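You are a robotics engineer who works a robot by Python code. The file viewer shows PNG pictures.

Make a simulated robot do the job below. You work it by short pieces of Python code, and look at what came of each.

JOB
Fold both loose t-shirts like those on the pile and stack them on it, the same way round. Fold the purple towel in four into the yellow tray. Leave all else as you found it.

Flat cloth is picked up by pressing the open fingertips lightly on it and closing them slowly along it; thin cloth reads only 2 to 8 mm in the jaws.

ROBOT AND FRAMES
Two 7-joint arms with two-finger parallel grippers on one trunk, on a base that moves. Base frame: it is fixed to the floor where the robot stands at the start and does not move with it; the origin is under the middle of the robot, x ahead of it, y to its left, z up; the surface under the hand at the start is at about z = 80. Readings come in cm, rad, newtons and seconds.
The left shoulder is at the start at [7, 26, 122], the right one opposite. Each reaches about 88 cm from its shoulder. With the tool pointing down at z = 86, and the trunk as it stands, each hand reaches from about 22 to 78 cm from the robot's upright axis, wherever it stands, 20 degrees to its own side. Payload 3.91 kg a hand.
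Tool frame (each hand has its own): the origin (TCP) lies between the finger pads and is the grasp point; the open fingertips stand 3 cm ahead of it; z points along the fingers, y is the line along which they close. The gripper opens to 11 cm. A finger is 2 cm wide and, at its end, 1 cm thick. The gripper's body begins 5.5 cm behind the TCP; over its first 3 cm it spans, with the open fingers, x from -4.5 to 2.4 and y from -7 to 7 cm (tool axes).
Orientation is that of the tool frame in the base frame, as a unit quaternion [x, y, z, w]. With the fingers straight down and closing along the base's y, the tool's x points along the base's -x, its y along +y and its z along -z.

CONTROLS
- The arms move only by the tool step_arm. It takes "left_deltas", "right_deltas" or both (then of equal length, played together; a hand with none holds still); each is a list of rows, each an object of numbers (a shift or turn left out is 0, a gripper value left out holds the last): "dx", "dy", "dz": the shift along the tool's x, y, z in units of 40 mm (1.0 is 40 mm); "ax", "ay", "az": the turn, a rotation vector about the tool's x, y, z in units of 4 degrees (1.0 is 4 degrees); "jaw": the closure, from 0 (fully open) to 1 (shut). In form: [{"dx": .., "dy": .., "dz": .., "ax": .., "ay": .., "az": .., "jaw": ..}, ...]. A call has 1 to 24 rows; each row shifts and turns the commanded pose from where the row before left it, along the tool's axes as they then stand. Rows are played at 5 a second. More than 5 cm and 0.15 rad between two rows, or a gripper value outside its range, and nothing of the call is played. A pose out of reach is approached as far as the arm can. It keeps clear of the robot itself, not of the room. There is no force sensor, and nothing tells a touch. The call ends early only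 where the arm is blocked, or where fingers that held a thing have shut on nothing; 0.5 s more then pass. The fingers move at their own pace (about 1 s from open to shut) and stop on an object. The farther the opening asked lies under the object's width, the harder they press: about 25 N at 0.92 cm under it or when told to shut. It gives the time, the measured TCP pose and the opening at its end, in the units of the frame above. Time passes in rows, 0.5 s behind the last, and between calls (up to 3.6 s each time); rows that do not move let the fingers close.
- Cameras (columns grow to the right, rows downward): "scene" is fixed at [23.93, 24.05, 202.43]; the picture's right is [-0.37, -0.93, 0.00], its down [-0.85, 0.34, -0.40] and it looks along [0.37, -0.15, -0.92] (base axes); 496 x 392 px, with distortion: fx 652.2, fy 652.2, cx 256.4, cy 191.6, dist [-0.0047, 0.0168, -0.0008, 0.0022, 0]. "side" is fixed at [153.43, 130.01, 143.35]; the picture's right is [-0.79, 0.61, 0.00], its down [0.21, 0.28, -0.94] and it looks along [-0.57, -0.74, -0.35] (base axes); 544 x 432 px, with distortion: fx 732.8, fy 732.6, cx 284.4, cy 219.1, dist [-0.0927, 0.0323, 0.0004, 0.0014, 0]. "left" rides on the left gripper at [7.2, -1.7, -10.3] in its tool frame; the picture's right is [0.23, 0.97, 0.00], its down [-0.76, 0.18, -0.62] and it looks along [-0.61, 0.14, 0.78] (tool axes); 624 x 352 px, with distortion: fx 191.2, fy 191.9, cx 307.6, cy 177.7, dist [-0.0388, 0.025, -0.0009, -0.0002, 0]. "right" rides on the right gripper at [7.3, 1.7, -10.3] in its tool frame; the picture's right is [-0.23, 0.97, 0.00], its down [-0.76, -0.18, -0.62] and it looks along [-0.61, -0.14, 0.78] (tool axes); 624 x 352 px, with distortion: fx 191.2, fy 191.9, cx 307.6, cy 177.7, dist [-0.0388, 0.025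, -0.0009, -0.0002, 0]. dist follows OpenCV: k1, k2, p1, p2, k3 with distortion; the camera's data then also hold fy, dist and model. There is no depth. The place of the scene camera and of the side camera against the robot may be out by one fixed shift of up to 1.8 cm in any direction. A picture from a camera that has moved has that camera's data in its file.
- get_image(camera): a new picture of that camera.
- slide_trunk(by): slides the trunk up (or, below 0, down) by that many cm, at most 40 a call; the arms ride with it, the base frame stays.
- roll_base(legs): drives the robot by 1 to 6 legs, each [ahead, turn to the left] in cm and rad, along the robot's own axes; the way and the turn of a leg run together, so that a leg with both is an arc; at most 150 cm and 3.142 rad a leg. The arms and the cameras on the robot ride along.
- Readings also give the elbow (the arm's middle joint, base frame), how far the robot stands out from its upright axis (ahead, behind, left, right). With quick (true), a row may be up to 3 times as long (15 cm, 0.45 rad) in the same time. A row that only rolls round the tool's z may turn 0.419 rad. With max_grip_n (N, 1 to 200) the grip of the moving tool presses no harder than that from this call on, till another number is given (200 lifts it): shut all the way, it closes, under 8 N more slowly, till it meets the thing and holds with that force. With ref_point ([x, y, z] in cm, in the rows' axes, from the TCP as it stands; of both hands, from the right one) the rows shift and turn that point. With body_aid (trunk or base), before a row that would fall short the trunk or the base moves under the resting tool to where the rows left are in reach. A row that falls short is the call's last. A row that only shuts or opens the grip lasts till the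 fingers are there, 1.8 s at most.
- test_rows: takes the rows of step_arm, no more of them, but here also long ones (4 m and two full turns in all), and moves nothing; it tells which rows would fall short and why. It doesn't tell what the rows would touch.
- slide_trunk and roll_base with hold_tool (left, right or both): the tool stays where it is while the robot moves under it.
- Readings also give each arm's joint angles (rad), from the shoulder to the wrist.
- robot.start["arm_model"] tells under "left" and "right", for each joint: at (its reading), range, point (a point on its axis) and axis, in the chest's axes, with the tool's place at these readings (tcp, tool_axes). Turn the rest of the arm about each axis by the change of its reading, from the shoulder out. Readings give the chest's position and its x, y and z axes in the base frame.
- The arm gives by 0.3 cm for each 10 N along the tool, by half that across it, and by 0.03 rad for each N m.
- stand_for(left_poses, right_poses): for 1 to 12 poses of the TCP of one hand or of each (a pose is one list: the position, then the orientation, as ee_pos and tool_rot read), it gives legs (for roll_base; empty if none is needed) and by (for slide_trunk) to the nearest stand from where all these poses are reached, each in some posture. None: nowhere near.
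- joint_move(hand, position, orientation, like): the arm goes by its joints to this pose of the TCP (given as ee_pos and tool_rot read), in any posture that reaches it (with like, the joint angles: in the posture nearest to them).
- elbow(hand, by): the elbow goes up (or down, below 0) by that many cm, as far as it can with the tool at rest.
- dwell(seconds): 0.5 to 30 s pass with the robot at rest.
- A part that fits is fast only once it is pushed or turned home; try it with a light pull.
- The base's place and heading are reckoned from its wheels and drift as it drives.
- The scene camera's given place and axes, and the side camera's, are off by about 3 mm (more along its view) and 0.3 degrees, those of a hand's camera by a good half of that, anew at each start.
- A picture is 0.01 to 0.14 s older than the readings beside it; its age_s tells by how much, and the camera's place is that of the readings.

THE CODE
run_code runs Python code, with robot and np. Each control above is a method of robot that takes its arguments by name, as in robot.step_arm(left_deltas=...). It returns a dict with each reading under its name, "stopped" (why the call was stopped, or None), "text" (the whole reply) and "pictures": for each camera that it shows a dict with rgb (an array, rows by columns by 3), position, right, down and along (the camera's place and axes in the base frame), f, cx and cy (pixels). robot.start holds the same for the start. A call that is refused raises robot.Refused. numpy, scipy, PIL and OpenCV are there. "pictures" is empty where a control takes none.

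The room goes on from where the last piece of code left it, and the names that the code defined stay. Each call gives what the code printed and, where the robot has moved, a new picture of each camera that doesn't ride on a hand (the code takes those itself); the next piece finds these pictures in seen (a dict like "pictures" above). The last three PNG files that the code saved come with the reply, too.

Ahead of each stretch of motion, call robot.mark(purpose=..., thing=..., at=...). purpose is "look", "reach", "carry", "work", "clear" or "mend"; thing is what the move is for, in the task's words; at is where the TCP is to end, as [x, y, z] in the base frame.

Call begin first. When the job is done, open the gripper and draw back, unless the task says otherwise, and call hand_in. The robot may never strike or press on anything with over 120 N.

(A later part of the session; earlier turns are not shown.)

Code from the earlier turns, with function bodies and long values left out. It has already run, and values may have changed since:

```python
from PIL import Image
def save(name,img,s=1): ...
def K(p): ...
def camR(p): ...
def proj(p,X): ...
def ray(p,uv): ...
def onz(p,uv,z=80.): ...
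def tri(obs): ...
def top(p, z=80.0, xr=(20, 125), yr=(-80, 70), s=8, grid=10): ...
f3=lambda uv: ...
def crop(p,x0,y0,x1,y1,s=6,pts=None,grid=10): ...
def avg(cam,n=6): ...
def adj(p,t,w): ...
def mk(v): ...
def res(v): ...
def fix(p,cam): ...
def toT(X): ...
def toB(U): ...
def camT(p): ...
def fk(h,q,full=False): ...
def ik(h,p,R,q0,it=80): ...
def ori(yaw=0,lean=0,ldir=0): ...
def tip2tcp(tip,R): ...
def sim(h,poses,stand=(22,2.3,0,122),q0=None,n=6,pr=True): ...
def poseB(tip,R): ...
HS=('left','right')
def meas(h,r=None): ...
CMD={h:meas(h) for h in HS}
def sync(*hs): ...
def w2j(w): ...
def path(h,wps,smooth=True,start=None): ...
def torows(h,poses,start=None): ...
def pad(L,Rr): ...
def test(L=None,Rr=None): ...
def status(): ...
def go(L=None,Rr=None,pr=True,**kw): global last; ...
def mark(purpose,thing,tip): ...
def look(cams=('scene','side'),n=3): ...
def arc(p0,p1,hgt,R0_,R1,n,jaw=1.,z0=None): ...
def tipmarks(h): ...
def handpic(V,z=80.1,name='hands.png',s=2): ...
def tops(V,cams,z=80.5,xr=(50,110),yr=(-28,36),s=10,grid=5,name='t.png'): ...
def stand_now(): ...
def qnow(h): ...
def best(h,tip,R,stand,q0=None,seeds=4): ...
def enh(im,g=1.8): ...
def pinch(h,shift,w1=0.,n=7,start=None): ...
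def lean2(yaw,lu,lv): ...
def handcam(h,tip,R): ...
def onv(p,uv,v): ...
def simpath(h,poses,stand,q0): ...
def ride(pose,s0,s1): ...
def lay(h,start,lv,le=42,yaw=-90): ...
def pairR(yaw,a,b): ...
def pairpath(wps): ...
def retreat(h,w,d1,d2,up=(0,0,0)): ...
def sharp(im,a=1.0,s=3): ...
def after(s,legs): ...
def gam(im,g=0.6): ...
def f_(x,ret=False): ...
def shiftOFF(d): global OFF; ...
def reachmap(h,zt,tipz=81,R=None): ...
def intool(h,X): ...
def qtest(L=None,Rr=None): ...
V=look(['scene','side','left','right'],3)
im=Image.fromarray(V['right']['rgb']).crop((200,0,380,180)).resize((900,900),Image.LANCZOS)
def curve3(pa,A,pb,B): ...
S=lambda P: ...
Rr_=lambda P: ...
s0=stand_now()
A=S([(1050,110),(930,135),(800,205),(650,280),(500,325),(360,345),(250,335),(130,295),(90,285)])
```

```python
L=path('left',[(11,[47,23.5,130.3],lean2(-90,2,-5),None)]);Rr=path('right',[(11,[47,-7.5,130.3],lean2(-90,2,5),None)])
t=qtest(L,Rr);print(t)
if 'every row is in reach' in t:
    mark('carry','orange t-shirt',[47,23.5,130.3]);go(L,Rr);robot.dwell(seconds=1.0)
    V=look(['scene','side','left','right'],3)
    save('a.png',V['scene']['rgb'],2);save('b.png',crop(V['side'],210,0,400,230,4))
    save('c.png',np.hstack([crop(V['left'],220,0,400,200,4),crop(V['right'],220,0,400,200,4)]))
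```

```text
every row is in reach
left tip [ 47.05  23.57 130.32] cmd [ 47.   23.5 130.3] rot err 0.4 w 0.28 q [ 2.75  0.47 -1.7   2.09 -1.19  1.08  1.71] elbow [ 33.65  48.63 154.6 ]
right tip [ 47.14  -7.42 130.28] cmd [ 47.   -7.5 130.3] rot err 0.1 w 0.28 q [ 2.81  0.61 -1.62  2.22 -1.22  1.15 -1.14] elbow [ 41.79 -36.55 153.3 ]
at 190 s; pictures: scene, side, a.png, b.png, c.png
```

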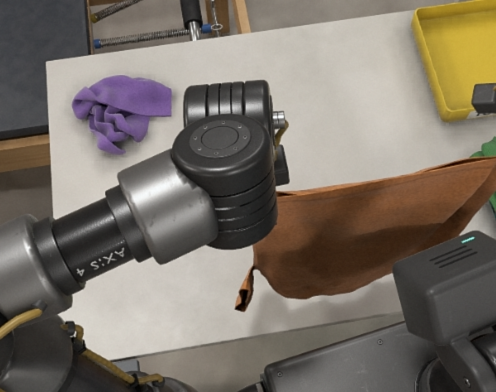

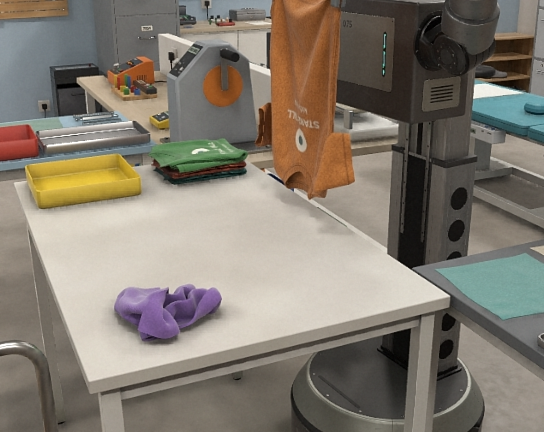

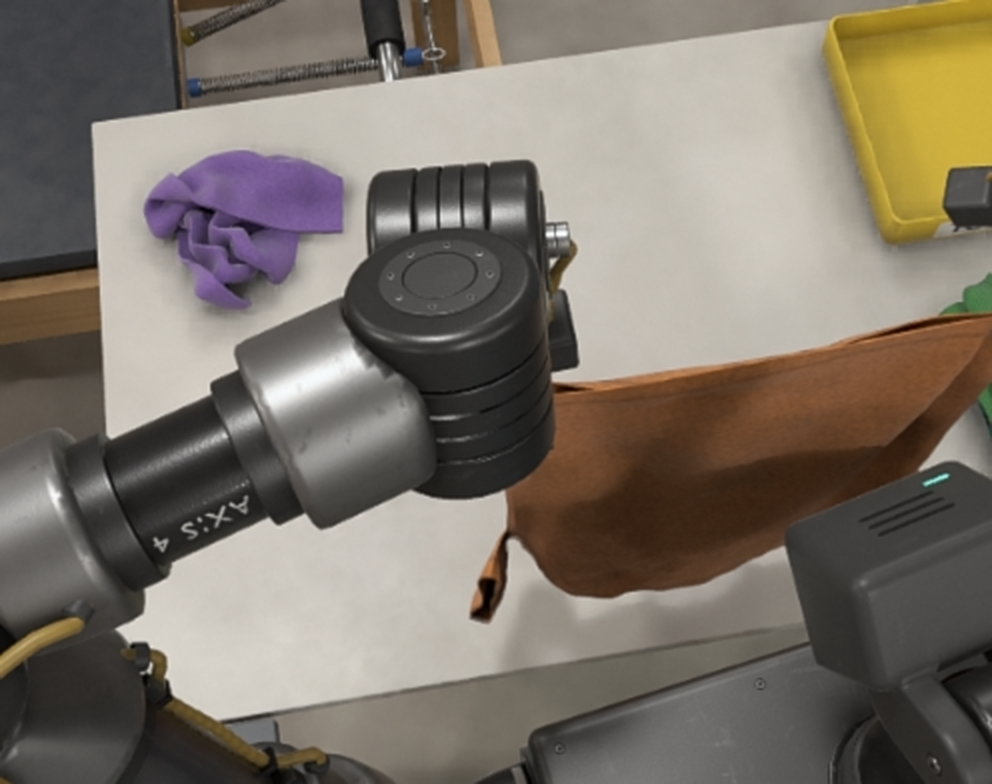

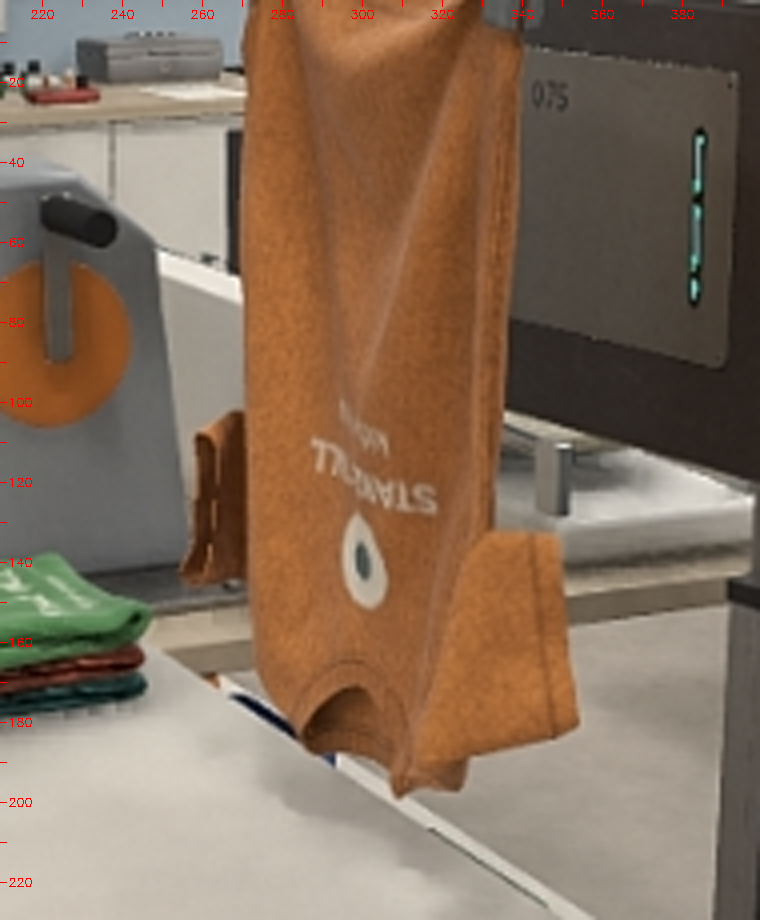

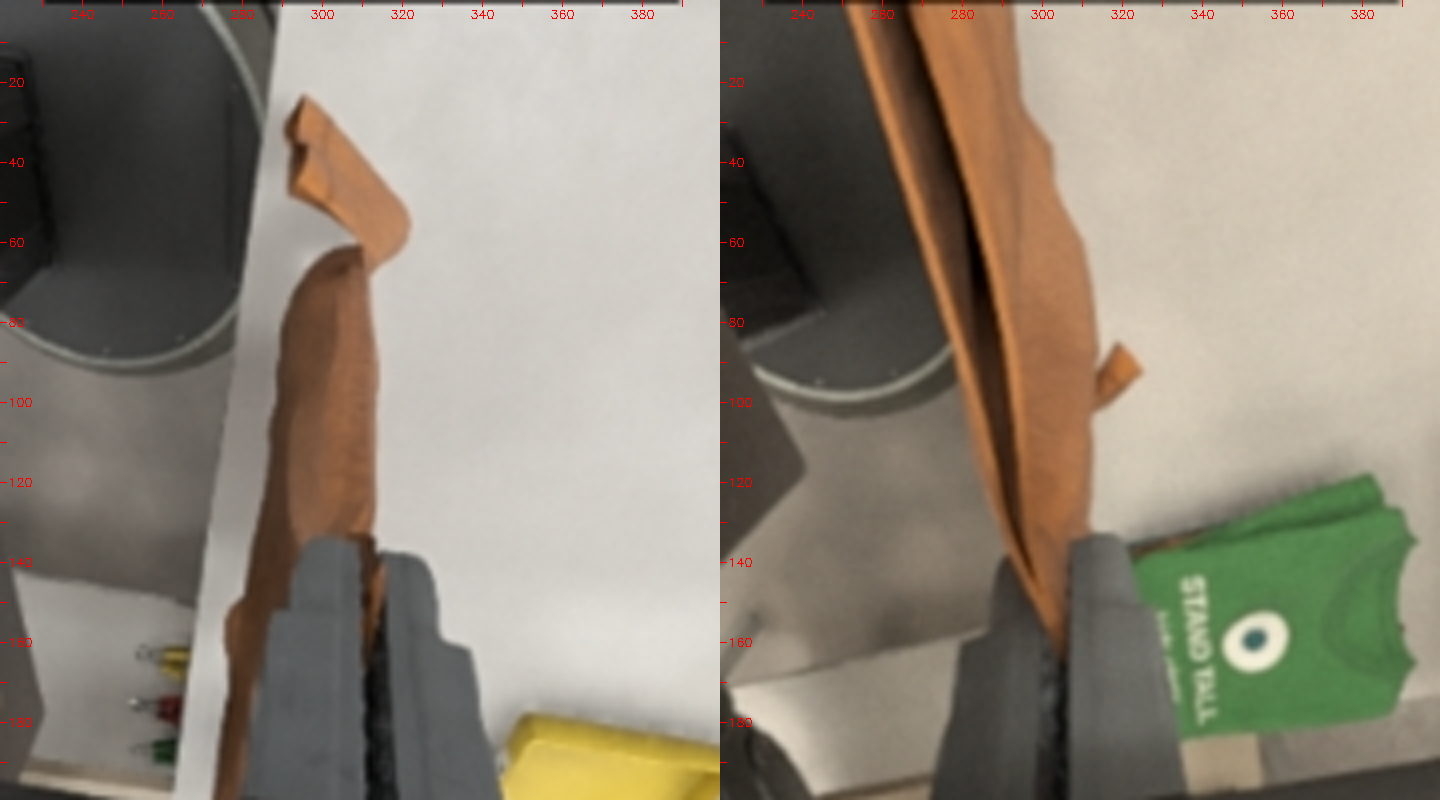

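```python
print('cuff a',tri([(V['side'],(349,133)),(V['left'],(296,24))]),tri([(V['side'],(349,133)),(V['left'],(292,46))]))
print('cuff b',tri([(V['side'],(354,180)),(V['left'],(296,24))]),tri([(V['side'],(354,180)),(V['left'],(292,46))]))
print('rcuff',tri([(V['side'],(258,109)),(V['right'],(322,89))]),tri([(V['side'],(255,143)),(V['right'],(322,89))]))
save('a.png',crop(V['scene'],220,230,420,330,6))
for uv in ((309,198),(325,197),(286,187),(275,170),(301,140)):
    p=V['side'];d=ray(p,uv)[0]
    print(uv,[np.round(p['position']+d*(u-p['position'][0])/d[0],1) for u in (43,45,47,49)])
```

```text
cuff a (array([ 45.14,  27.74, 104.24]), array([0.96, 0.96])) (array([ 44.39,  24.98, 103.57]), array([0.22, 0.22]))
cuff b (array([44.23, 27.19, 93.53]), array([0.06, 0.06])) (array([43.26, 23.68, 92.49]), array([0.91, 0.91]))
rcuff (array([ 50.98,  -8.51, 102.8 ]), array([0.64, 0.64])) (array([51.35, -9.98, 93.66]), array([0.59, 0.59]))
(309, 198) [array([43. ,  3.3, 81.7]), array([45. ,  7.2, 83.2]), array([47. , 11.1, 84.7]), array([49. , 15. , 86.2])]
(325, 197) [array([43. , 11.7, 84.6]), array([45. , 15.4, 86. ]), array([47. , 19.1, 87.5]), array([49. , 22.8, 88.9])]
(286, 187) [array([ 43. , -10.3,  80.5]), array([45. , -6. , 82.1]), array([47. , -1.8, 83.6]), array([49. ,  2.4, 85.2])]
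(275, 170) [array([ 43. , -17.4,  83.3]), array([ 45. , -13. ,  84.8]), array([47. , -8.6, 86.3]), array([49. , -4.2, 87.8])]
(301, 140) [array([43. , -1.5, 95.6]), array([45. ,  2.5, 96.8]), array([47. ,  6.5, 97.9]), array([49. , 10.5, 99.1])]
at 190 s; pictures: a.png
```

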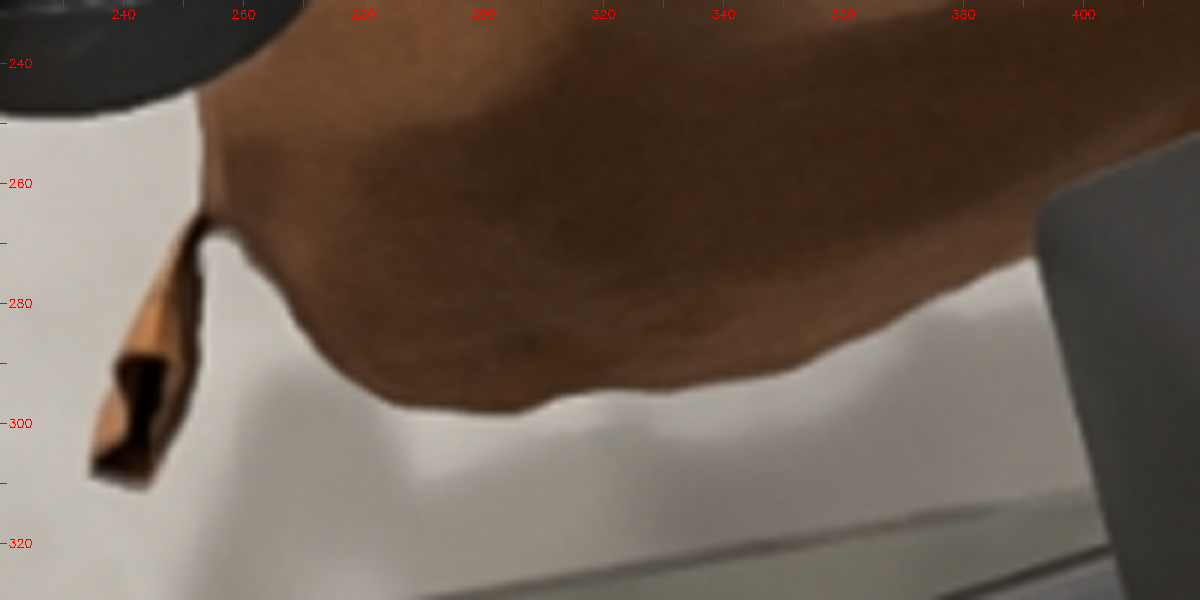

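```python
v0=9.5
def chk(stand,items):
    return [round(best(h,np.array(p,float),R,stand,seeds=3)[0],1) for h,p,R in items]
lay=[('left',(91.5,v0+15.5,81.5),lean2(-90,-10,-3)),('right',(91.5,v0-15.5,81.5),lean2(-90,-10,3))]
lf=[('left',(59,v0+25,80),ori(-180)),('left',(59,v0-7.3,81.8),lean2(-180,0,-30)),('right',(88,v0+16,80),ori(-180)),('right',(88,v0+2.7,81.8),lean2(-180,0,-25)),('right',(88,v0+2.7,81.8),lean2(-180,8,-25))]
rf=[('right',(59,v0-25,80),ori(-180)),('right',(59,v0+7.3,82),lean2(-180,0,30)),('left',(88,v0-16,80),ori(-180)),('left',(88,v0-2.7,81.8),lean2(-180,0,25)),('left',(88,v0-2.7,81.8),lean2(-180,8,25))]
for su in (29,32):
    for hd in (0,7,12,17):
        st=(su,8.3,hd,122.3);print(st,chk(st,lay),chk(st,lf))
    for hd in (0,-7,-12,-17):
        st=(su,8.3,hd,122.3);print(st,chk(st,rf))
```

```text
(29, 8.3, 0, 122.3) [np.float64(0.0), np.float64(0.0)] [np.float64(0.0), np.float64(0.0), np.float64(6.8), np.float64(5.6), np.float64(4.3)]
(29, 8.3, 7, 122.3) [np.float64(0.9), np.float64(0.0)] [np.float64(0.0), np.float64(0.0), np.float64(3.8), np.float64(3.0), np.float64(1.8)]
(29, 8.3, 12, 122.3) [np.float64(3.4), np.float64(0.0)] [np.float64(0.0), np.float64(0.0), np.float64(0.9), np.float64(1.1), np.float64(0.0)]
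(29, 8.3, 17, 122.3) [np.float64(3.5), np.float64(0.0)] [np.float64(0.0), np.float64(0.0), np.float64(0.0), np.float64(0.0), np.float64(0.0)]
(29, 8.3, 0, 122.3) [np.float64(0.0), np.float64(0.0), np.float64(6.4), np.float64(4.5), np.float64(3.2)]
(29, 8.3, -7, 122.3) [np.float64(0.0), np.float64(0.0), np.float64(2.3), np.float64(1.9), np.float64(0.6)]
(29, 8.3, -12, 122.3) [np.float64(0.0), np.float64(0.0), np.float64(0.0), np.float64(0.0), np.float64(0.0)]
(29, 8.3, -17, 122.3) [np.float64(0.0), np.float64(0.0), np.float64(0.0), np.float64(0.0), np.float64(0.0)]
(32, 8.3, 0, 122.3) [np.float64(0.0), np.float64(0.0)] [np.float64(0.7), np.float64(0.0), np.float64(4.9), np.float64(4.7), np.float64(3.7)]
(32, 8.3, 7, 122.3) [np.float64(0.0), np.float64(0.0)] [np.float64(0.0), np.float64(0.0), np.float64(2.1), np.float64(2.0), np.float64(1.2)]
(32, 8.3, 12, 122.3) [np.float64(0.3), np.float64(0.0)] [np.float64(0.0), np.float64(0.0), np.float64(0.0), np.float64(0.1), np.float64(0.0)]
(32, 8.3, 17, 122.3) [np.float64(1.7), np.float64(0.0)] [np.float64(0.0), np.float64(0.0), np.float64(0.0), np.float64(0.0), np.float64(0.0)]
(32, 8.3, 0, 122.3) [np.float64(0.6), np.float64(0.0), np.float64(3.6), np.float64(3.6), np.float64(2.6)]
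(32, 8.3, -7, 122.3) [np.float64(0.0), np.float64(0.0), np.float64(0.8), np.float64(0.9), np.float64(0.0)]
(32, 8.3, -12, 122.3) [np.float64(0.0), np.float64(0.0), np.float64(0.0), np.float64(0.0), np.float64(0.0)]
(32, 8.3, -17, 122.3) [np.float64(0.0), np.float64(0.0), np.float64(0.0), np.float64(0.0), np.float64(0.0)]
at 190 s; pictures: none, as the robot has not moved
```

```python
def lay(h,sg,W):
    return path(h,[(n,[u,cv+sg*sep/2,z],lean2(-90,lu,-sg*5),None) for n,u,cv,z,lu,sep in W])
W=[(4,45.3,8,126.2,0,31),(3,47,8,122.9,-3,31),(4,53,8.2,118,-8,31),(4,62,9,112,-13,31),(5,71,9.6,105,-15,31)]
L=lay('left',1,W);Rr=lay('right',-1,W)
t=qtest(L,Rr);print(t)
if 'every row is in reach' in t:
    mark('work','orange t-shirt',[71,25.1,105]);go(L,Rr)
    V=look(['scene','side','left','right'],3)
    save('a.png',V['scene']['rgb'],2);save('b.png',crop(V['side'],120,40,420,290,4))
    save('c.png',np.vstack([V['left']['rgb'],V['right']['rgb']]),1.6)
```

```text
every row is in reach
left tip [ 71.03  25.07 105.  ] cmd [ 71.   25.1 105. ] rot err 0.1 w 0.28 q [ 2.1   0.07 -2.28  1.32 -1.11  0.94  1.06] elbow [ 55.52  37.27 139.5 ]
right tip [ 71.1   -5.79 104.9 ] cmd [ 71.   -5.9 105. ] rot err 0.2 w 0.28 q [ 2.09  0.39 -2.1   1.61 -1.22  0.73 -1.84] elbow [ 62.02 -26.9  138.6 ]
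at 195 s; pictures: scene, side, a.png, b.png, c.png
```

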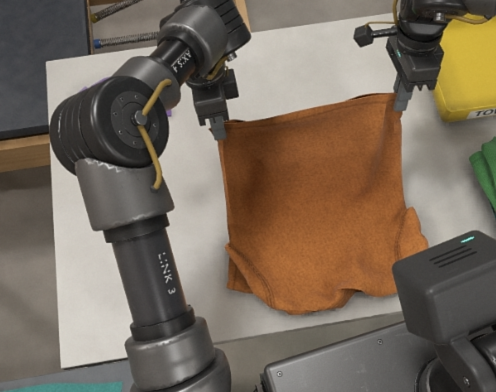

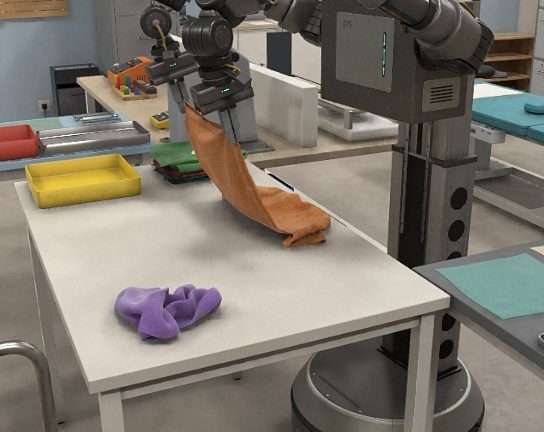

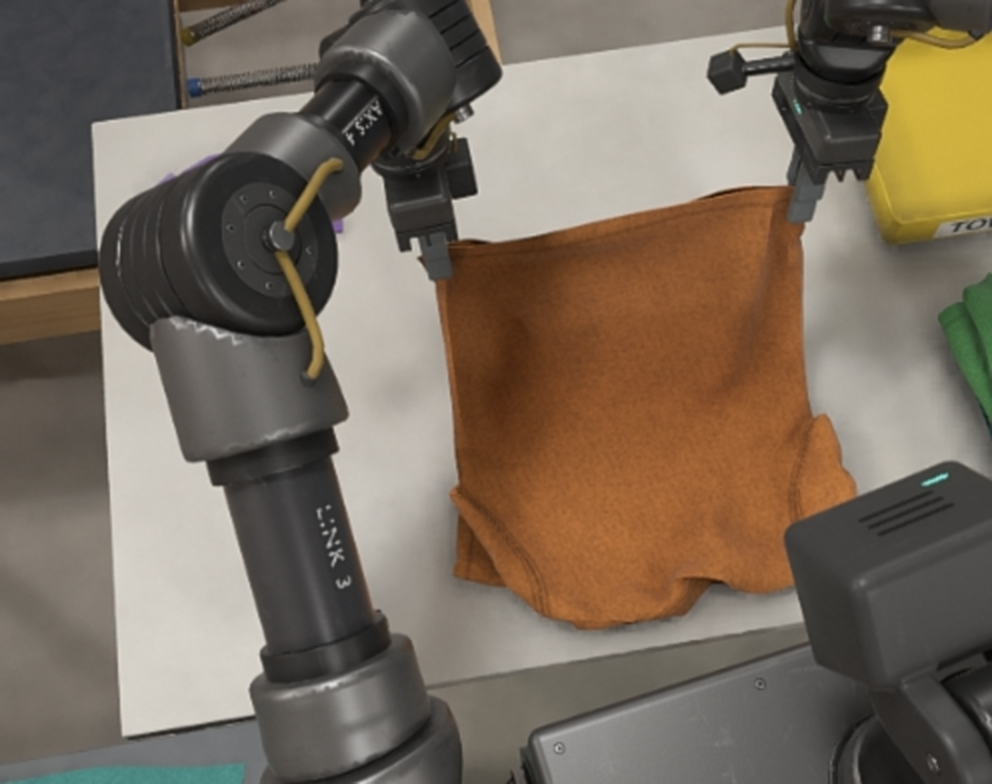

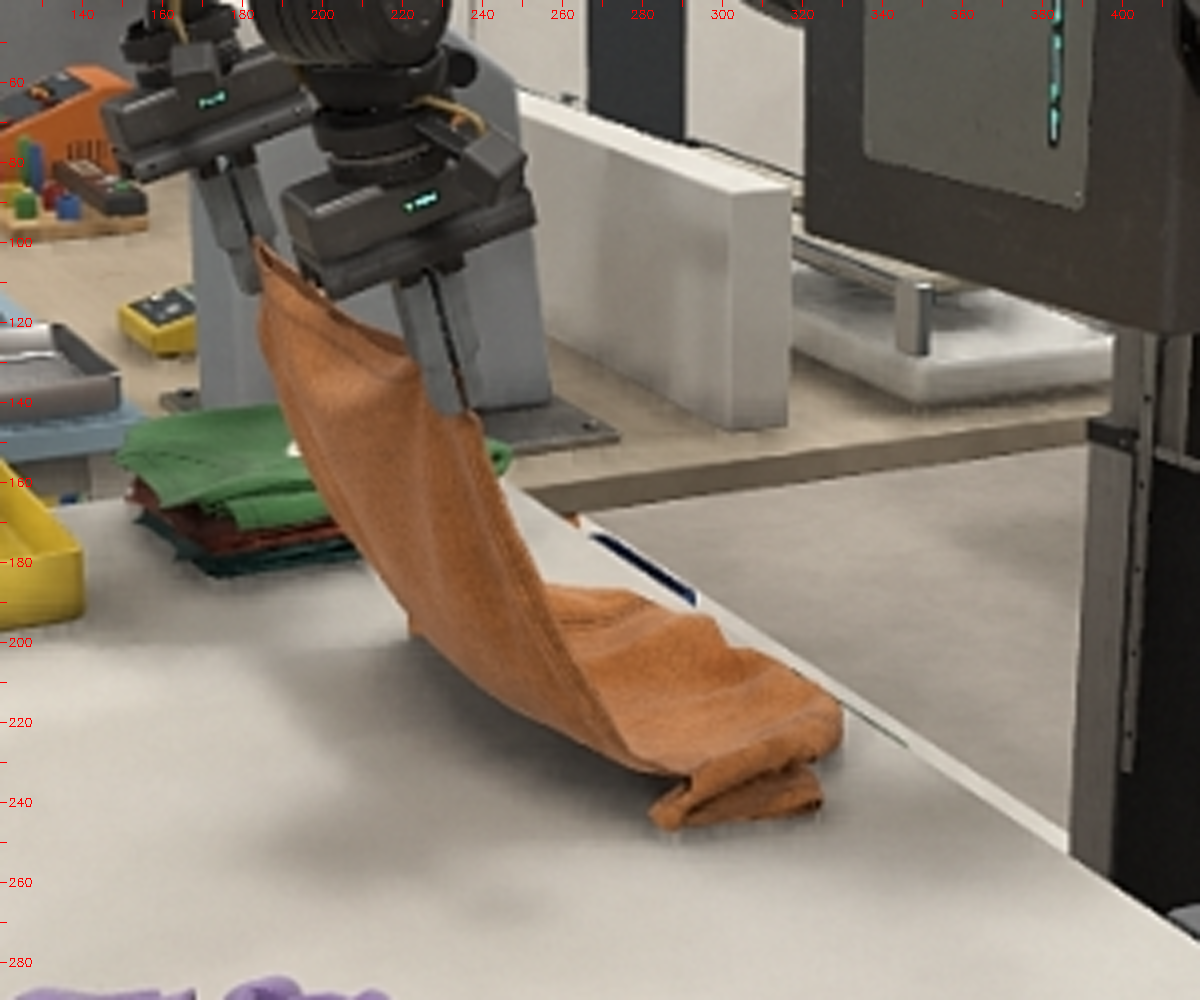

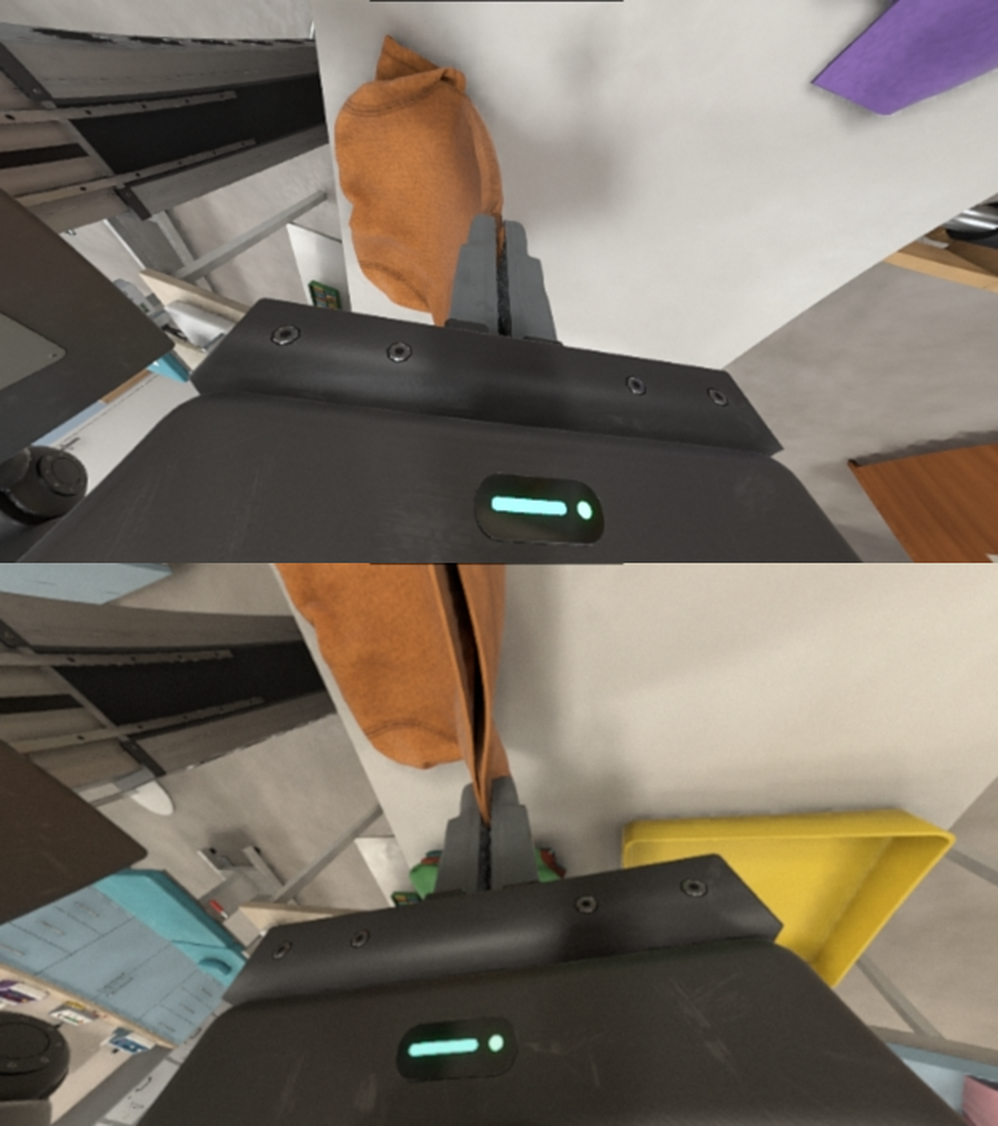

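```python
V=look(['scene','side','left','right'],6)
save('a.png',crop(gam(V['scene']['rgb'],0.8) if 'gam' in globals() else V['scene'],215,195,440,325,6))
save('b.png',np.hstack([crop(V['left'],195,10,320,200,6),crop(V['right'],160,0,320,190,6)]))
tops(V,['scene','side','left','right'],z=81.5,xr=(40,72),yr=(-20,36),s=12,name='c.png')
```

```text
at 195 s; pictures: a.png, b.png, c.png
```

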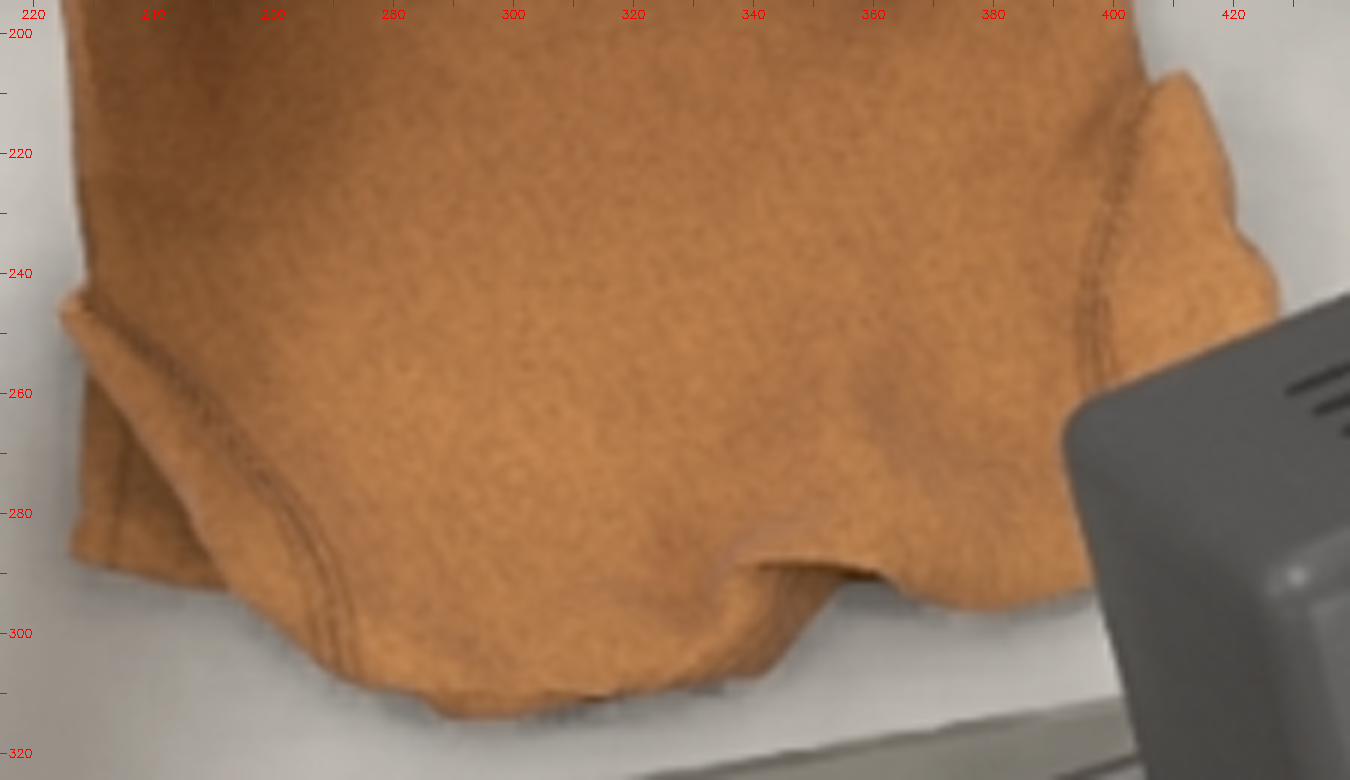

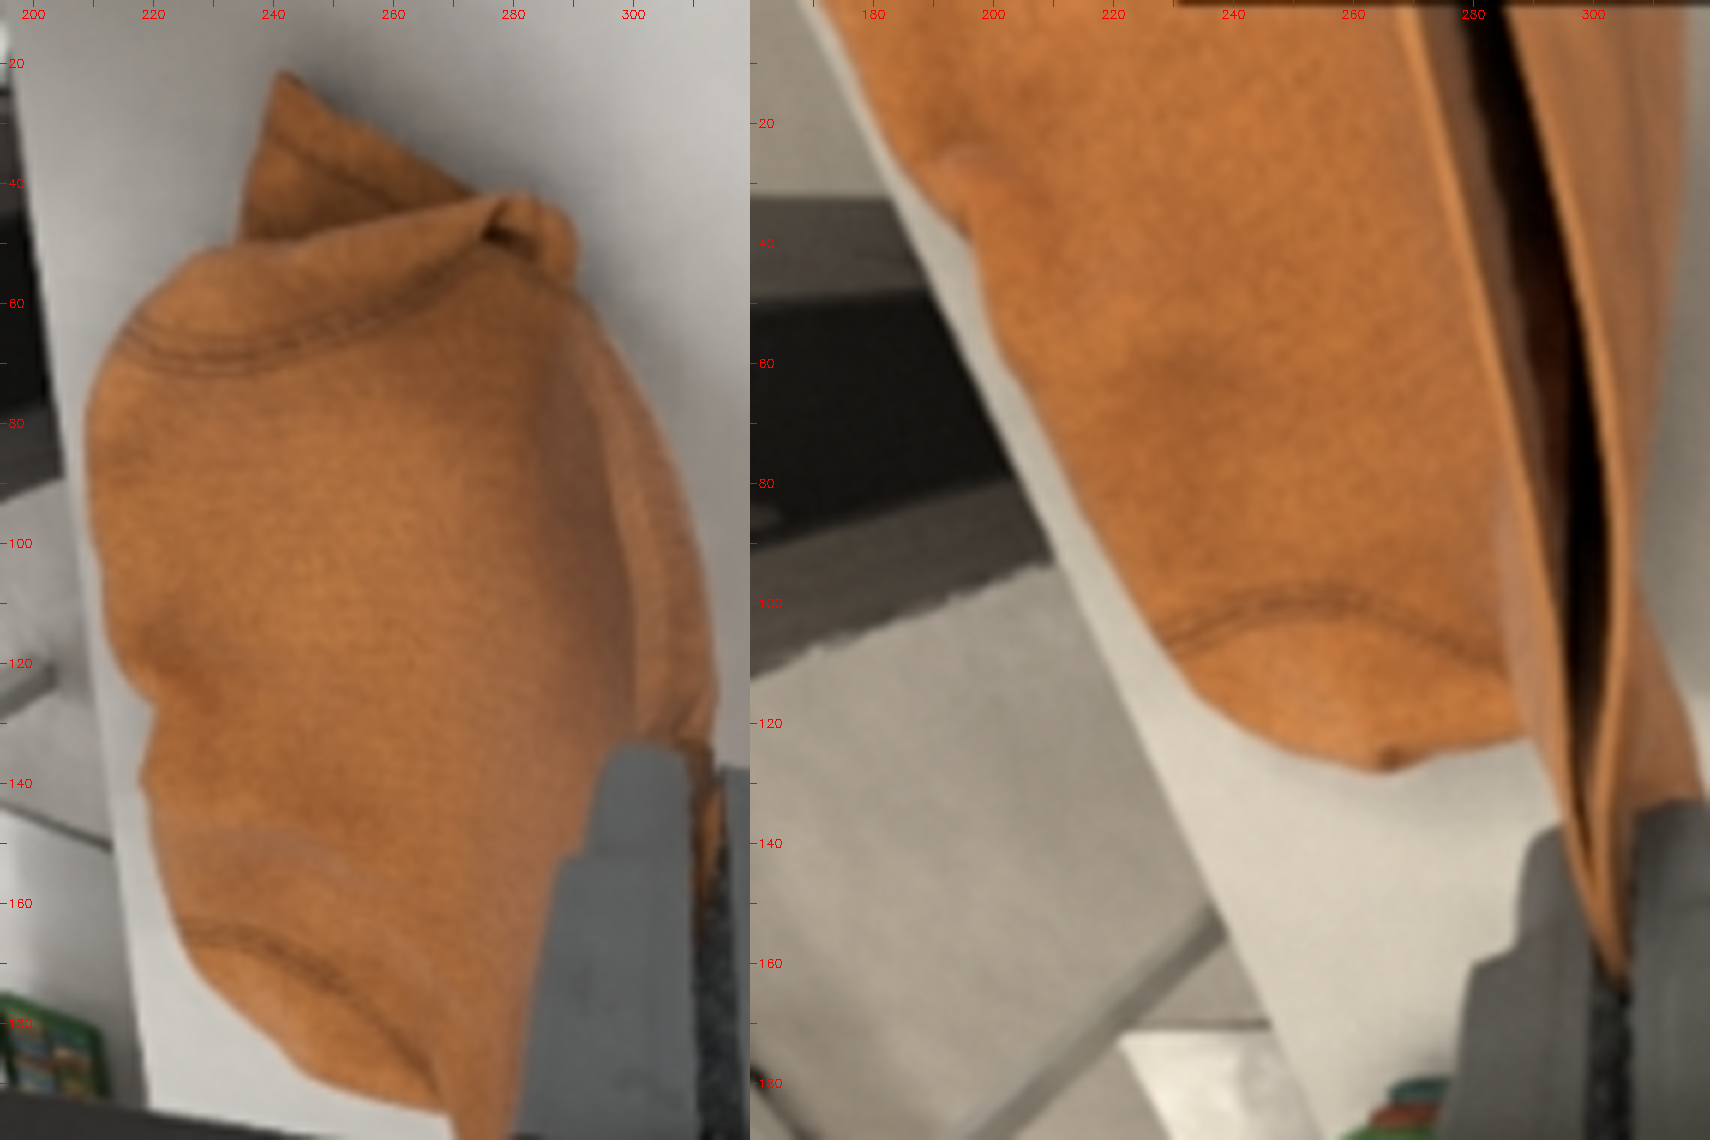

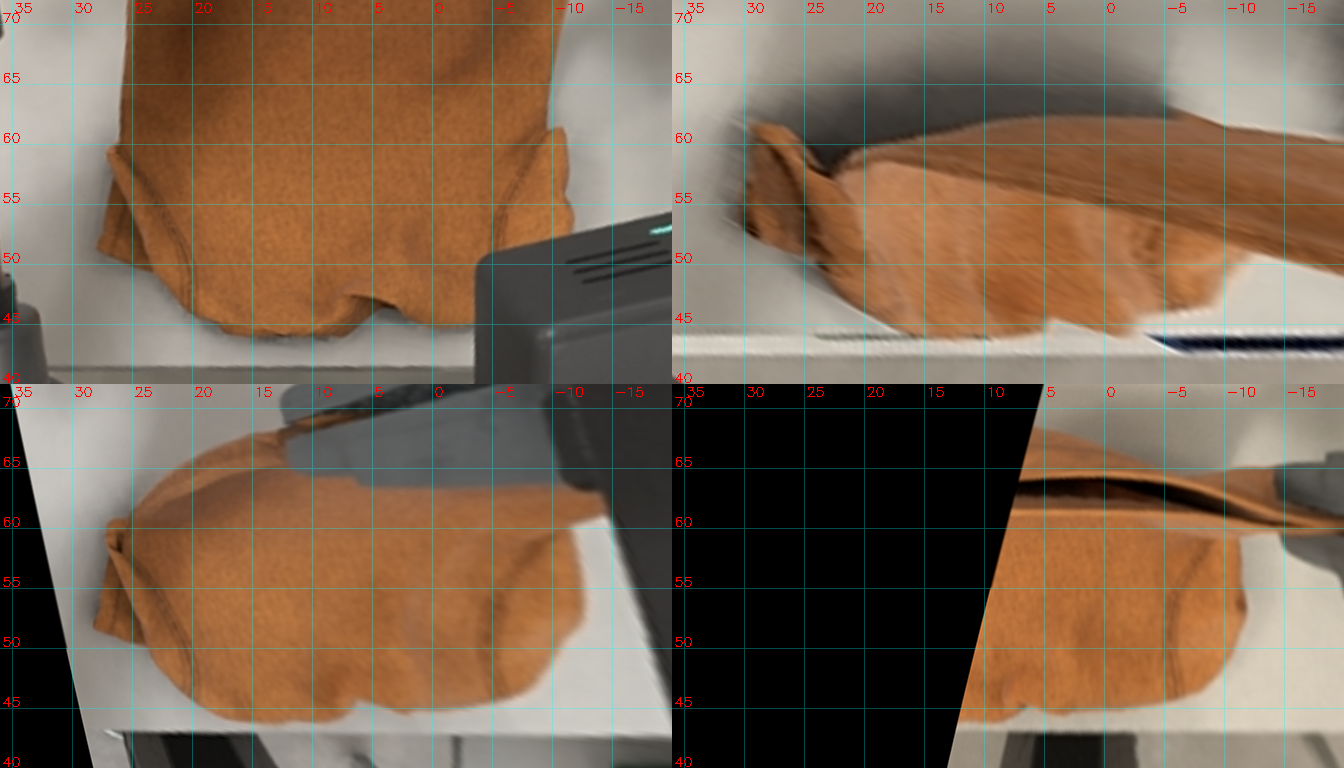

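```python
W=[(8,77.5,10.3,104.5,-15,31)]
L=lay('left',1,W);Rr=lay('right',-1,W)
t=qtest(L,Rr);print(t)
if 'every row is in reach' in t:
    mark('work','orange t-shirt',[77.5,25.8,104.5]);go(L,Rr)
    V=look(['scene','side','left','right'],4)
    save('a.png',crop(gam(V['scene']['rgb'],0.8),205,175,440,325,6));save('b.png',crop(V['side'],120,100,380,290,5))
    tops(V,['scene','side','left','right'],z=81.5,xr=(40,72),yr=(-20,36),s=12,name='c.png')
```

```text
left hand would fall short: row 8 (row 8: joint 3 at its end (1 is at the shoulder); short by 0.4 cm and 0.0 rad; the last pose is in reach with the trunk moved by 5.0 cm
at 195 s; pictures: scene, side
```

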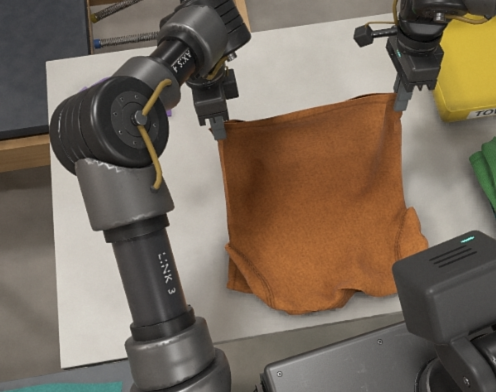

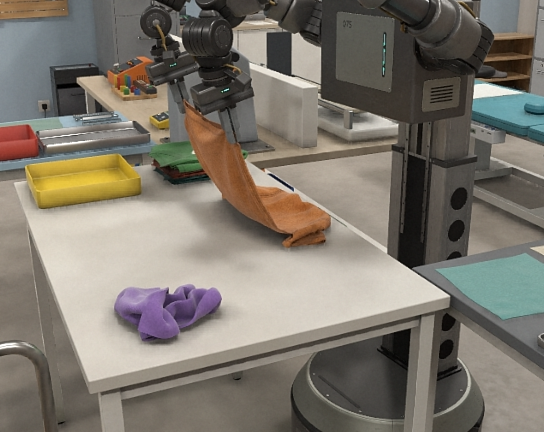

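```python
W=[(8,77.5,10.3,104.5,-11,31)]
L=lay('left',1,W);Rr=lay('right',-1,W)
t=qtest(L,Rr);print(t)
if 'every row is in reach' in t:
    mark('work','orange t-shirt',[77.5,25.8,104.5]);go(L,Rr)
    V=look(['scene','side','left','right'],4)
    save('a.png',crop(gam(V['scene']['rgb'],0.8),205,175,440,325,6));save('b.png',crop(V['side'],120,100,380,290,5))
    tops(V,['scene','side','left','right'],z=81.5,xr=(40,72),yr=(-20,36),s=12,name='c.png')
```

```text
every row is in reach
left tip [ 77.52  25.84 104.5 ] cmd [ 77.5  25.8 104.5] rot err 0.3 w 0.28 q [ 2.02 -0.06 -2.44  0.97 -1.11  1.07  0.87] elbow [ 57.21  32.72 136.5 ]
right tip [ 77.55  -5.11 104.39] cmd [ 77.5  -5.2 104.5] rot err 0.3 w 0.28 q [ 2.06  0.28 -2.2   1.34 -1.21  0.77 -2.  ] elbow [ 63.06 -22.69 137.9 ]
at 198 s; pictures: scene, side, a.png, b.png, c.png
```

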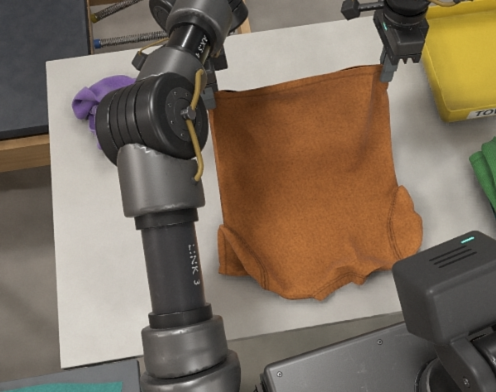

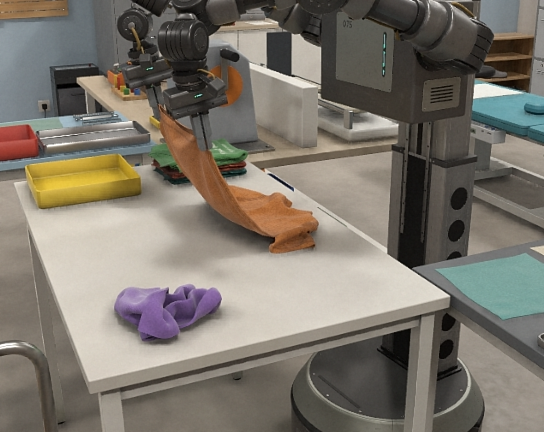

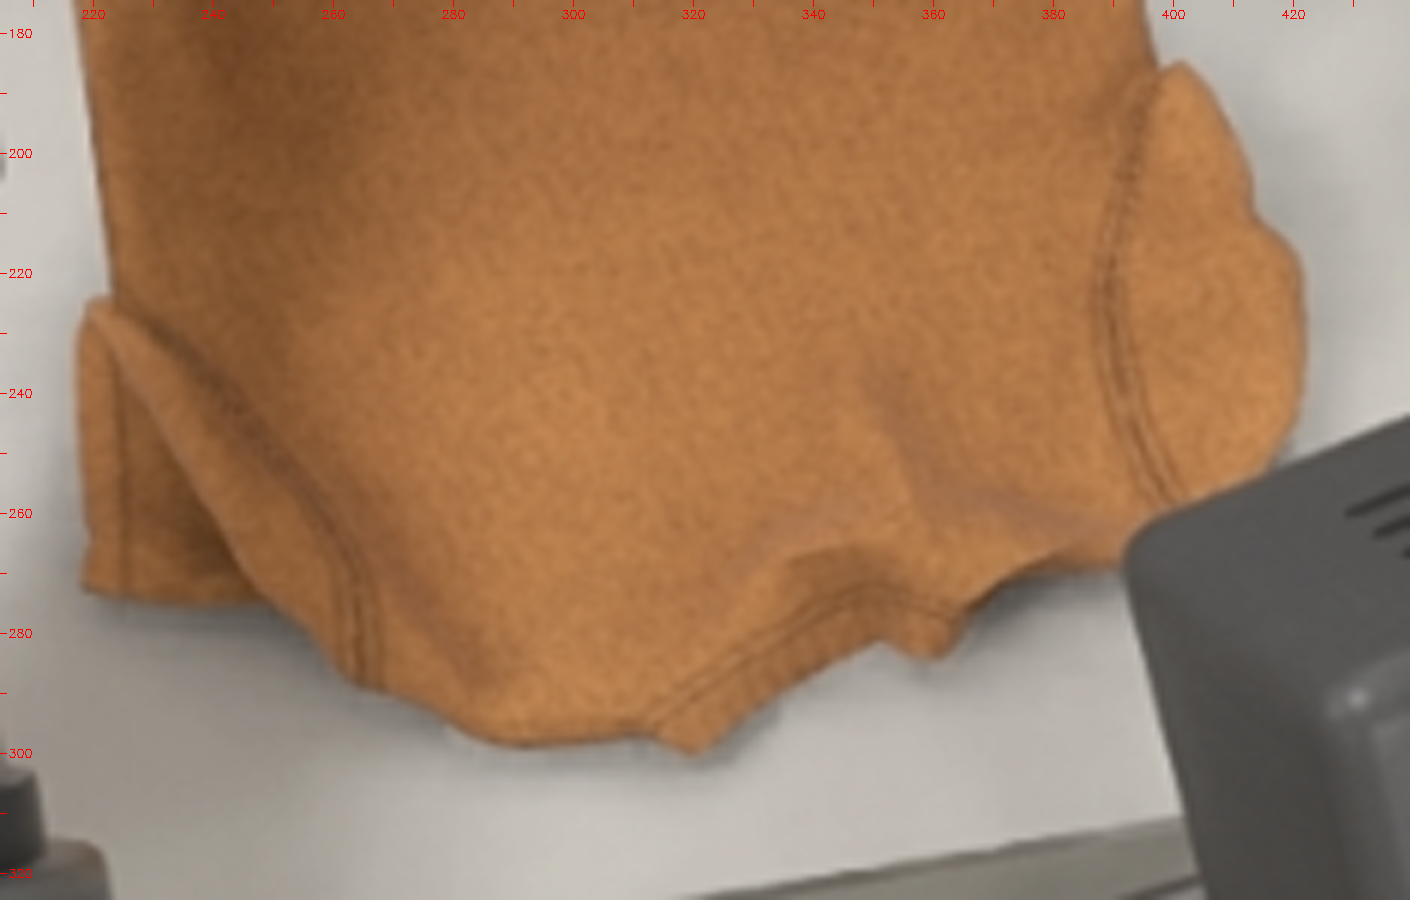

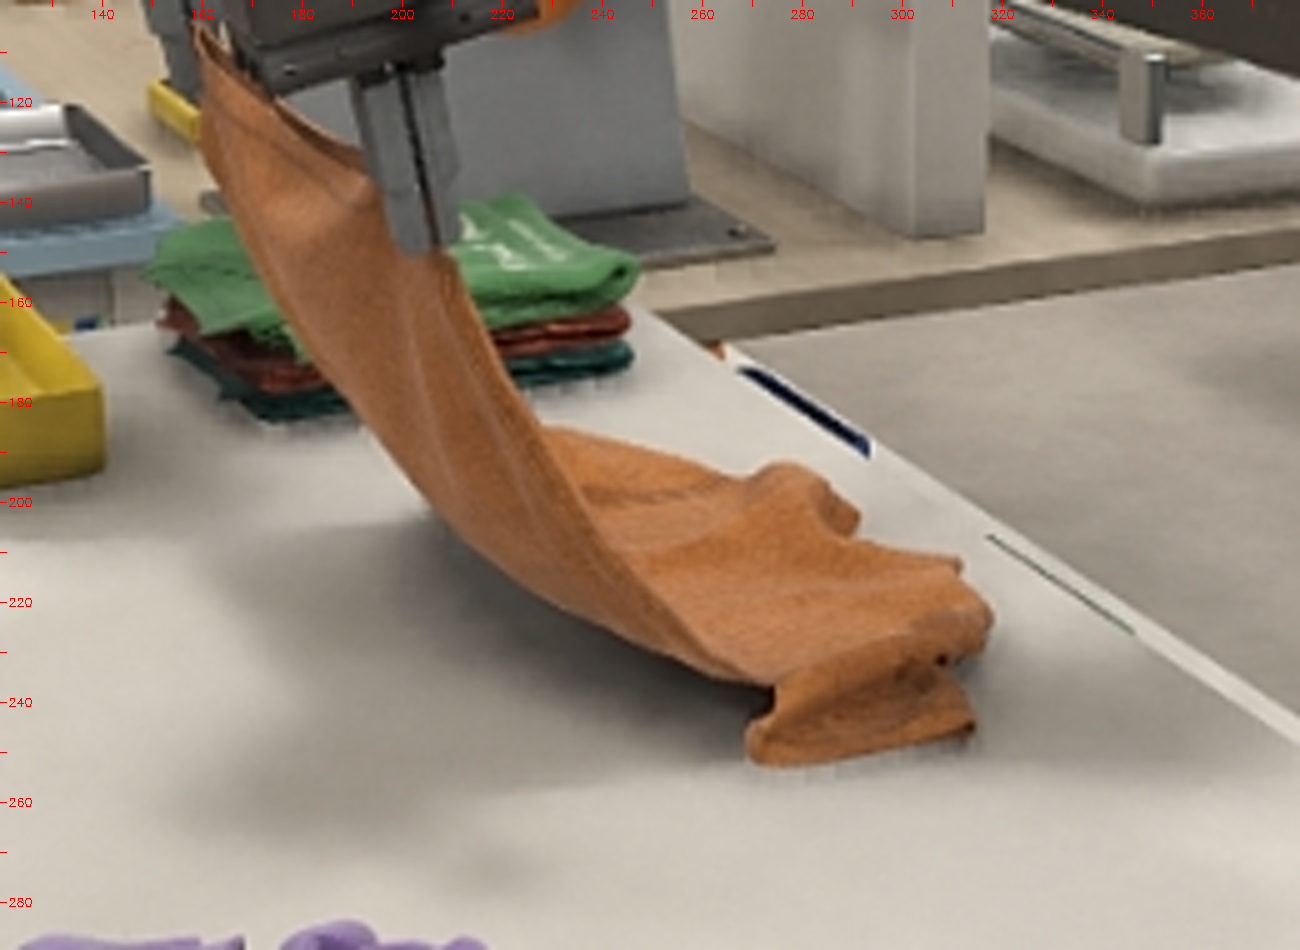

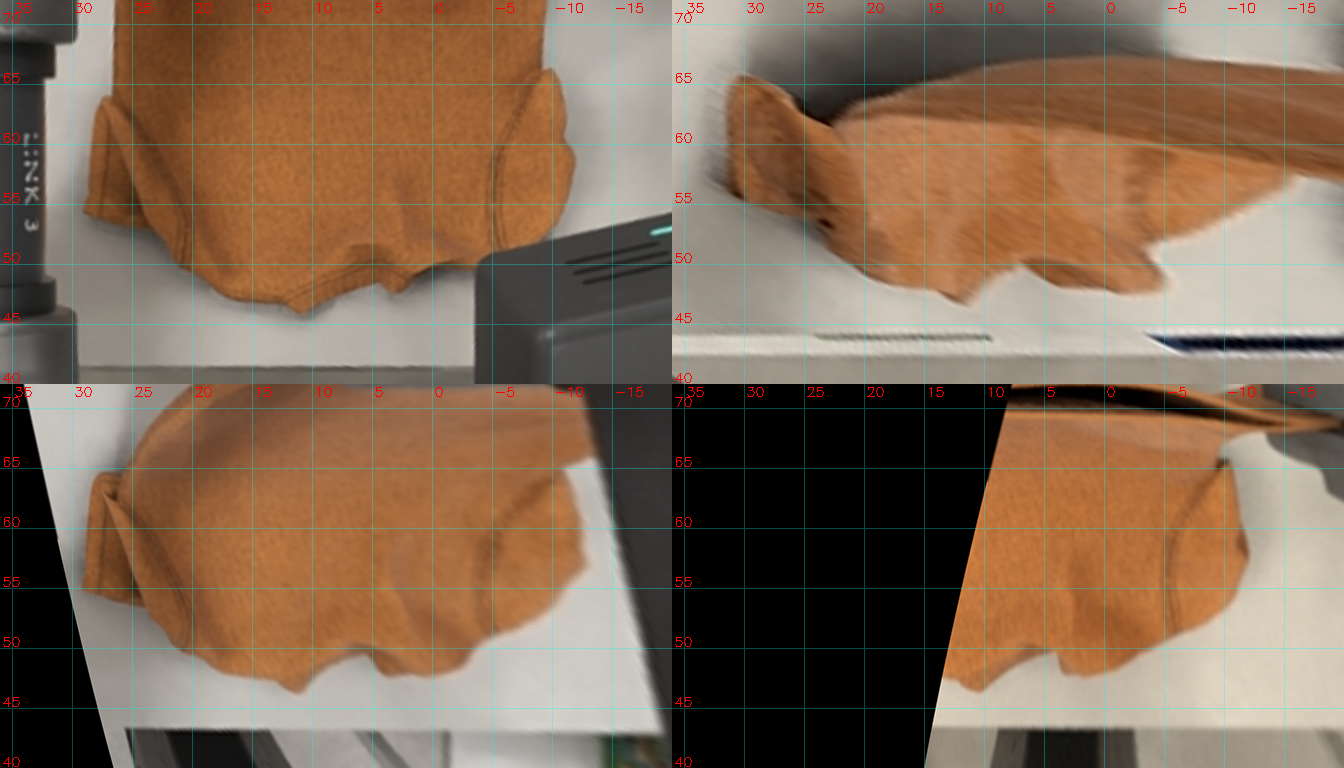

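```python
s0=stand_now();legs=[[14.8,np.radians(4.2)]];print(after(s0,legs))
mark('work','orange t-shirt',[93,25.5,81.3])
c0={h:CMD[h] for h in HS}
last=robot.roll_base(legs=legs,hold_tool='both');print(last['stopped']);sync();status();print(stand_now())
W=[(4,83.5,10.2,96.5,-13,31),(4,89,10.1,88.5,-12,31),(3,92,10,83.5,-9,31),(3,93.2,10,81.3,-7,31)]
L=lay('left',1,W);Rr=lay('right',-1,W)
t=qtest(L,Rr);print(t)
```

```text
(np.float64(32.48477890331118), np.float64(8.892033424191798), np.float64(11.504478685044246), np.float64(122.21))
None
left tip [ 77.43  26.05 104.47] cmd [ 77.43  26.05 104.47] rot err 0.0 w 0.28 q [ 2.08  0.18 -1.99  1.7  -1.13  0.66  1.33] elbow [ 66.68  45.8  139.5 ]
right tip [ 77.55  -4.86 104.47] cmd [ 77.55  -4.86 104.47] rot err 0.0 w 0.28 q [ 2.15  0.67 -2.    2.13 -1.18  0.54 -1.48] elbow [ 75.98 -30.96 138.3 ]
(np.float64(32.444820489077976), np.float64(8.981509308509468), np.float64(11.681748238994372), np.float64(122.22))
every row is in reach
at 203 s; pictures: scene, side
```

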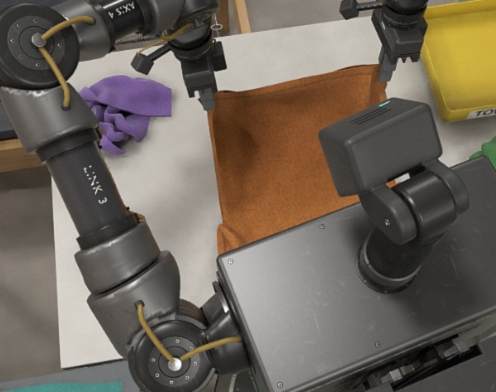

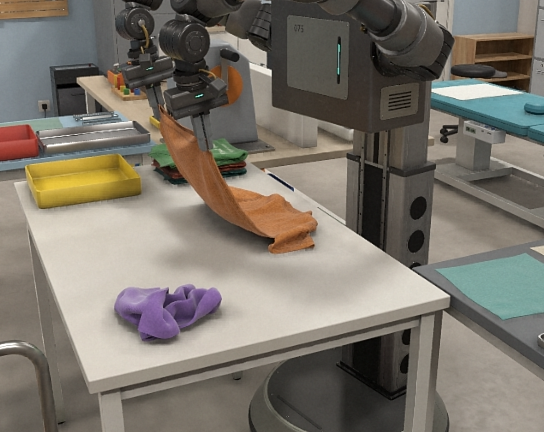

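```python
go(L,Rr)
V=look(['scene','side','left','right'],4)
save('a.png',V['scene']['rgb'],2);save('b.png',crop(V['side'],60,100,380,320,4))
save('c.png',np.vstack([V['left']['rgb'],V['right']['rgb']]),1.6)
```

```text
left tip [93.22 25.44 81.36] cmd [93.2 25.5 81.3] rot err 0.2 w 0.28 q [ 1.53 -0.27 -2.53  0.58 -0.89  0.87  0.93] elbow [ 72.01  30.98 118.  ]
right tip [93.18 -5.52 81.3 ] cmd [93.2 -5.5 81.3] rot err 0.2 w 0.3 q [ 1.63  0.48 -2.17  1.38 -0.98  0.3  -2.  ] elbow [ 82.25 -23.48 122.4 ]
at 207 s; pictures: scene, side, a.png, b.png, c.png
```

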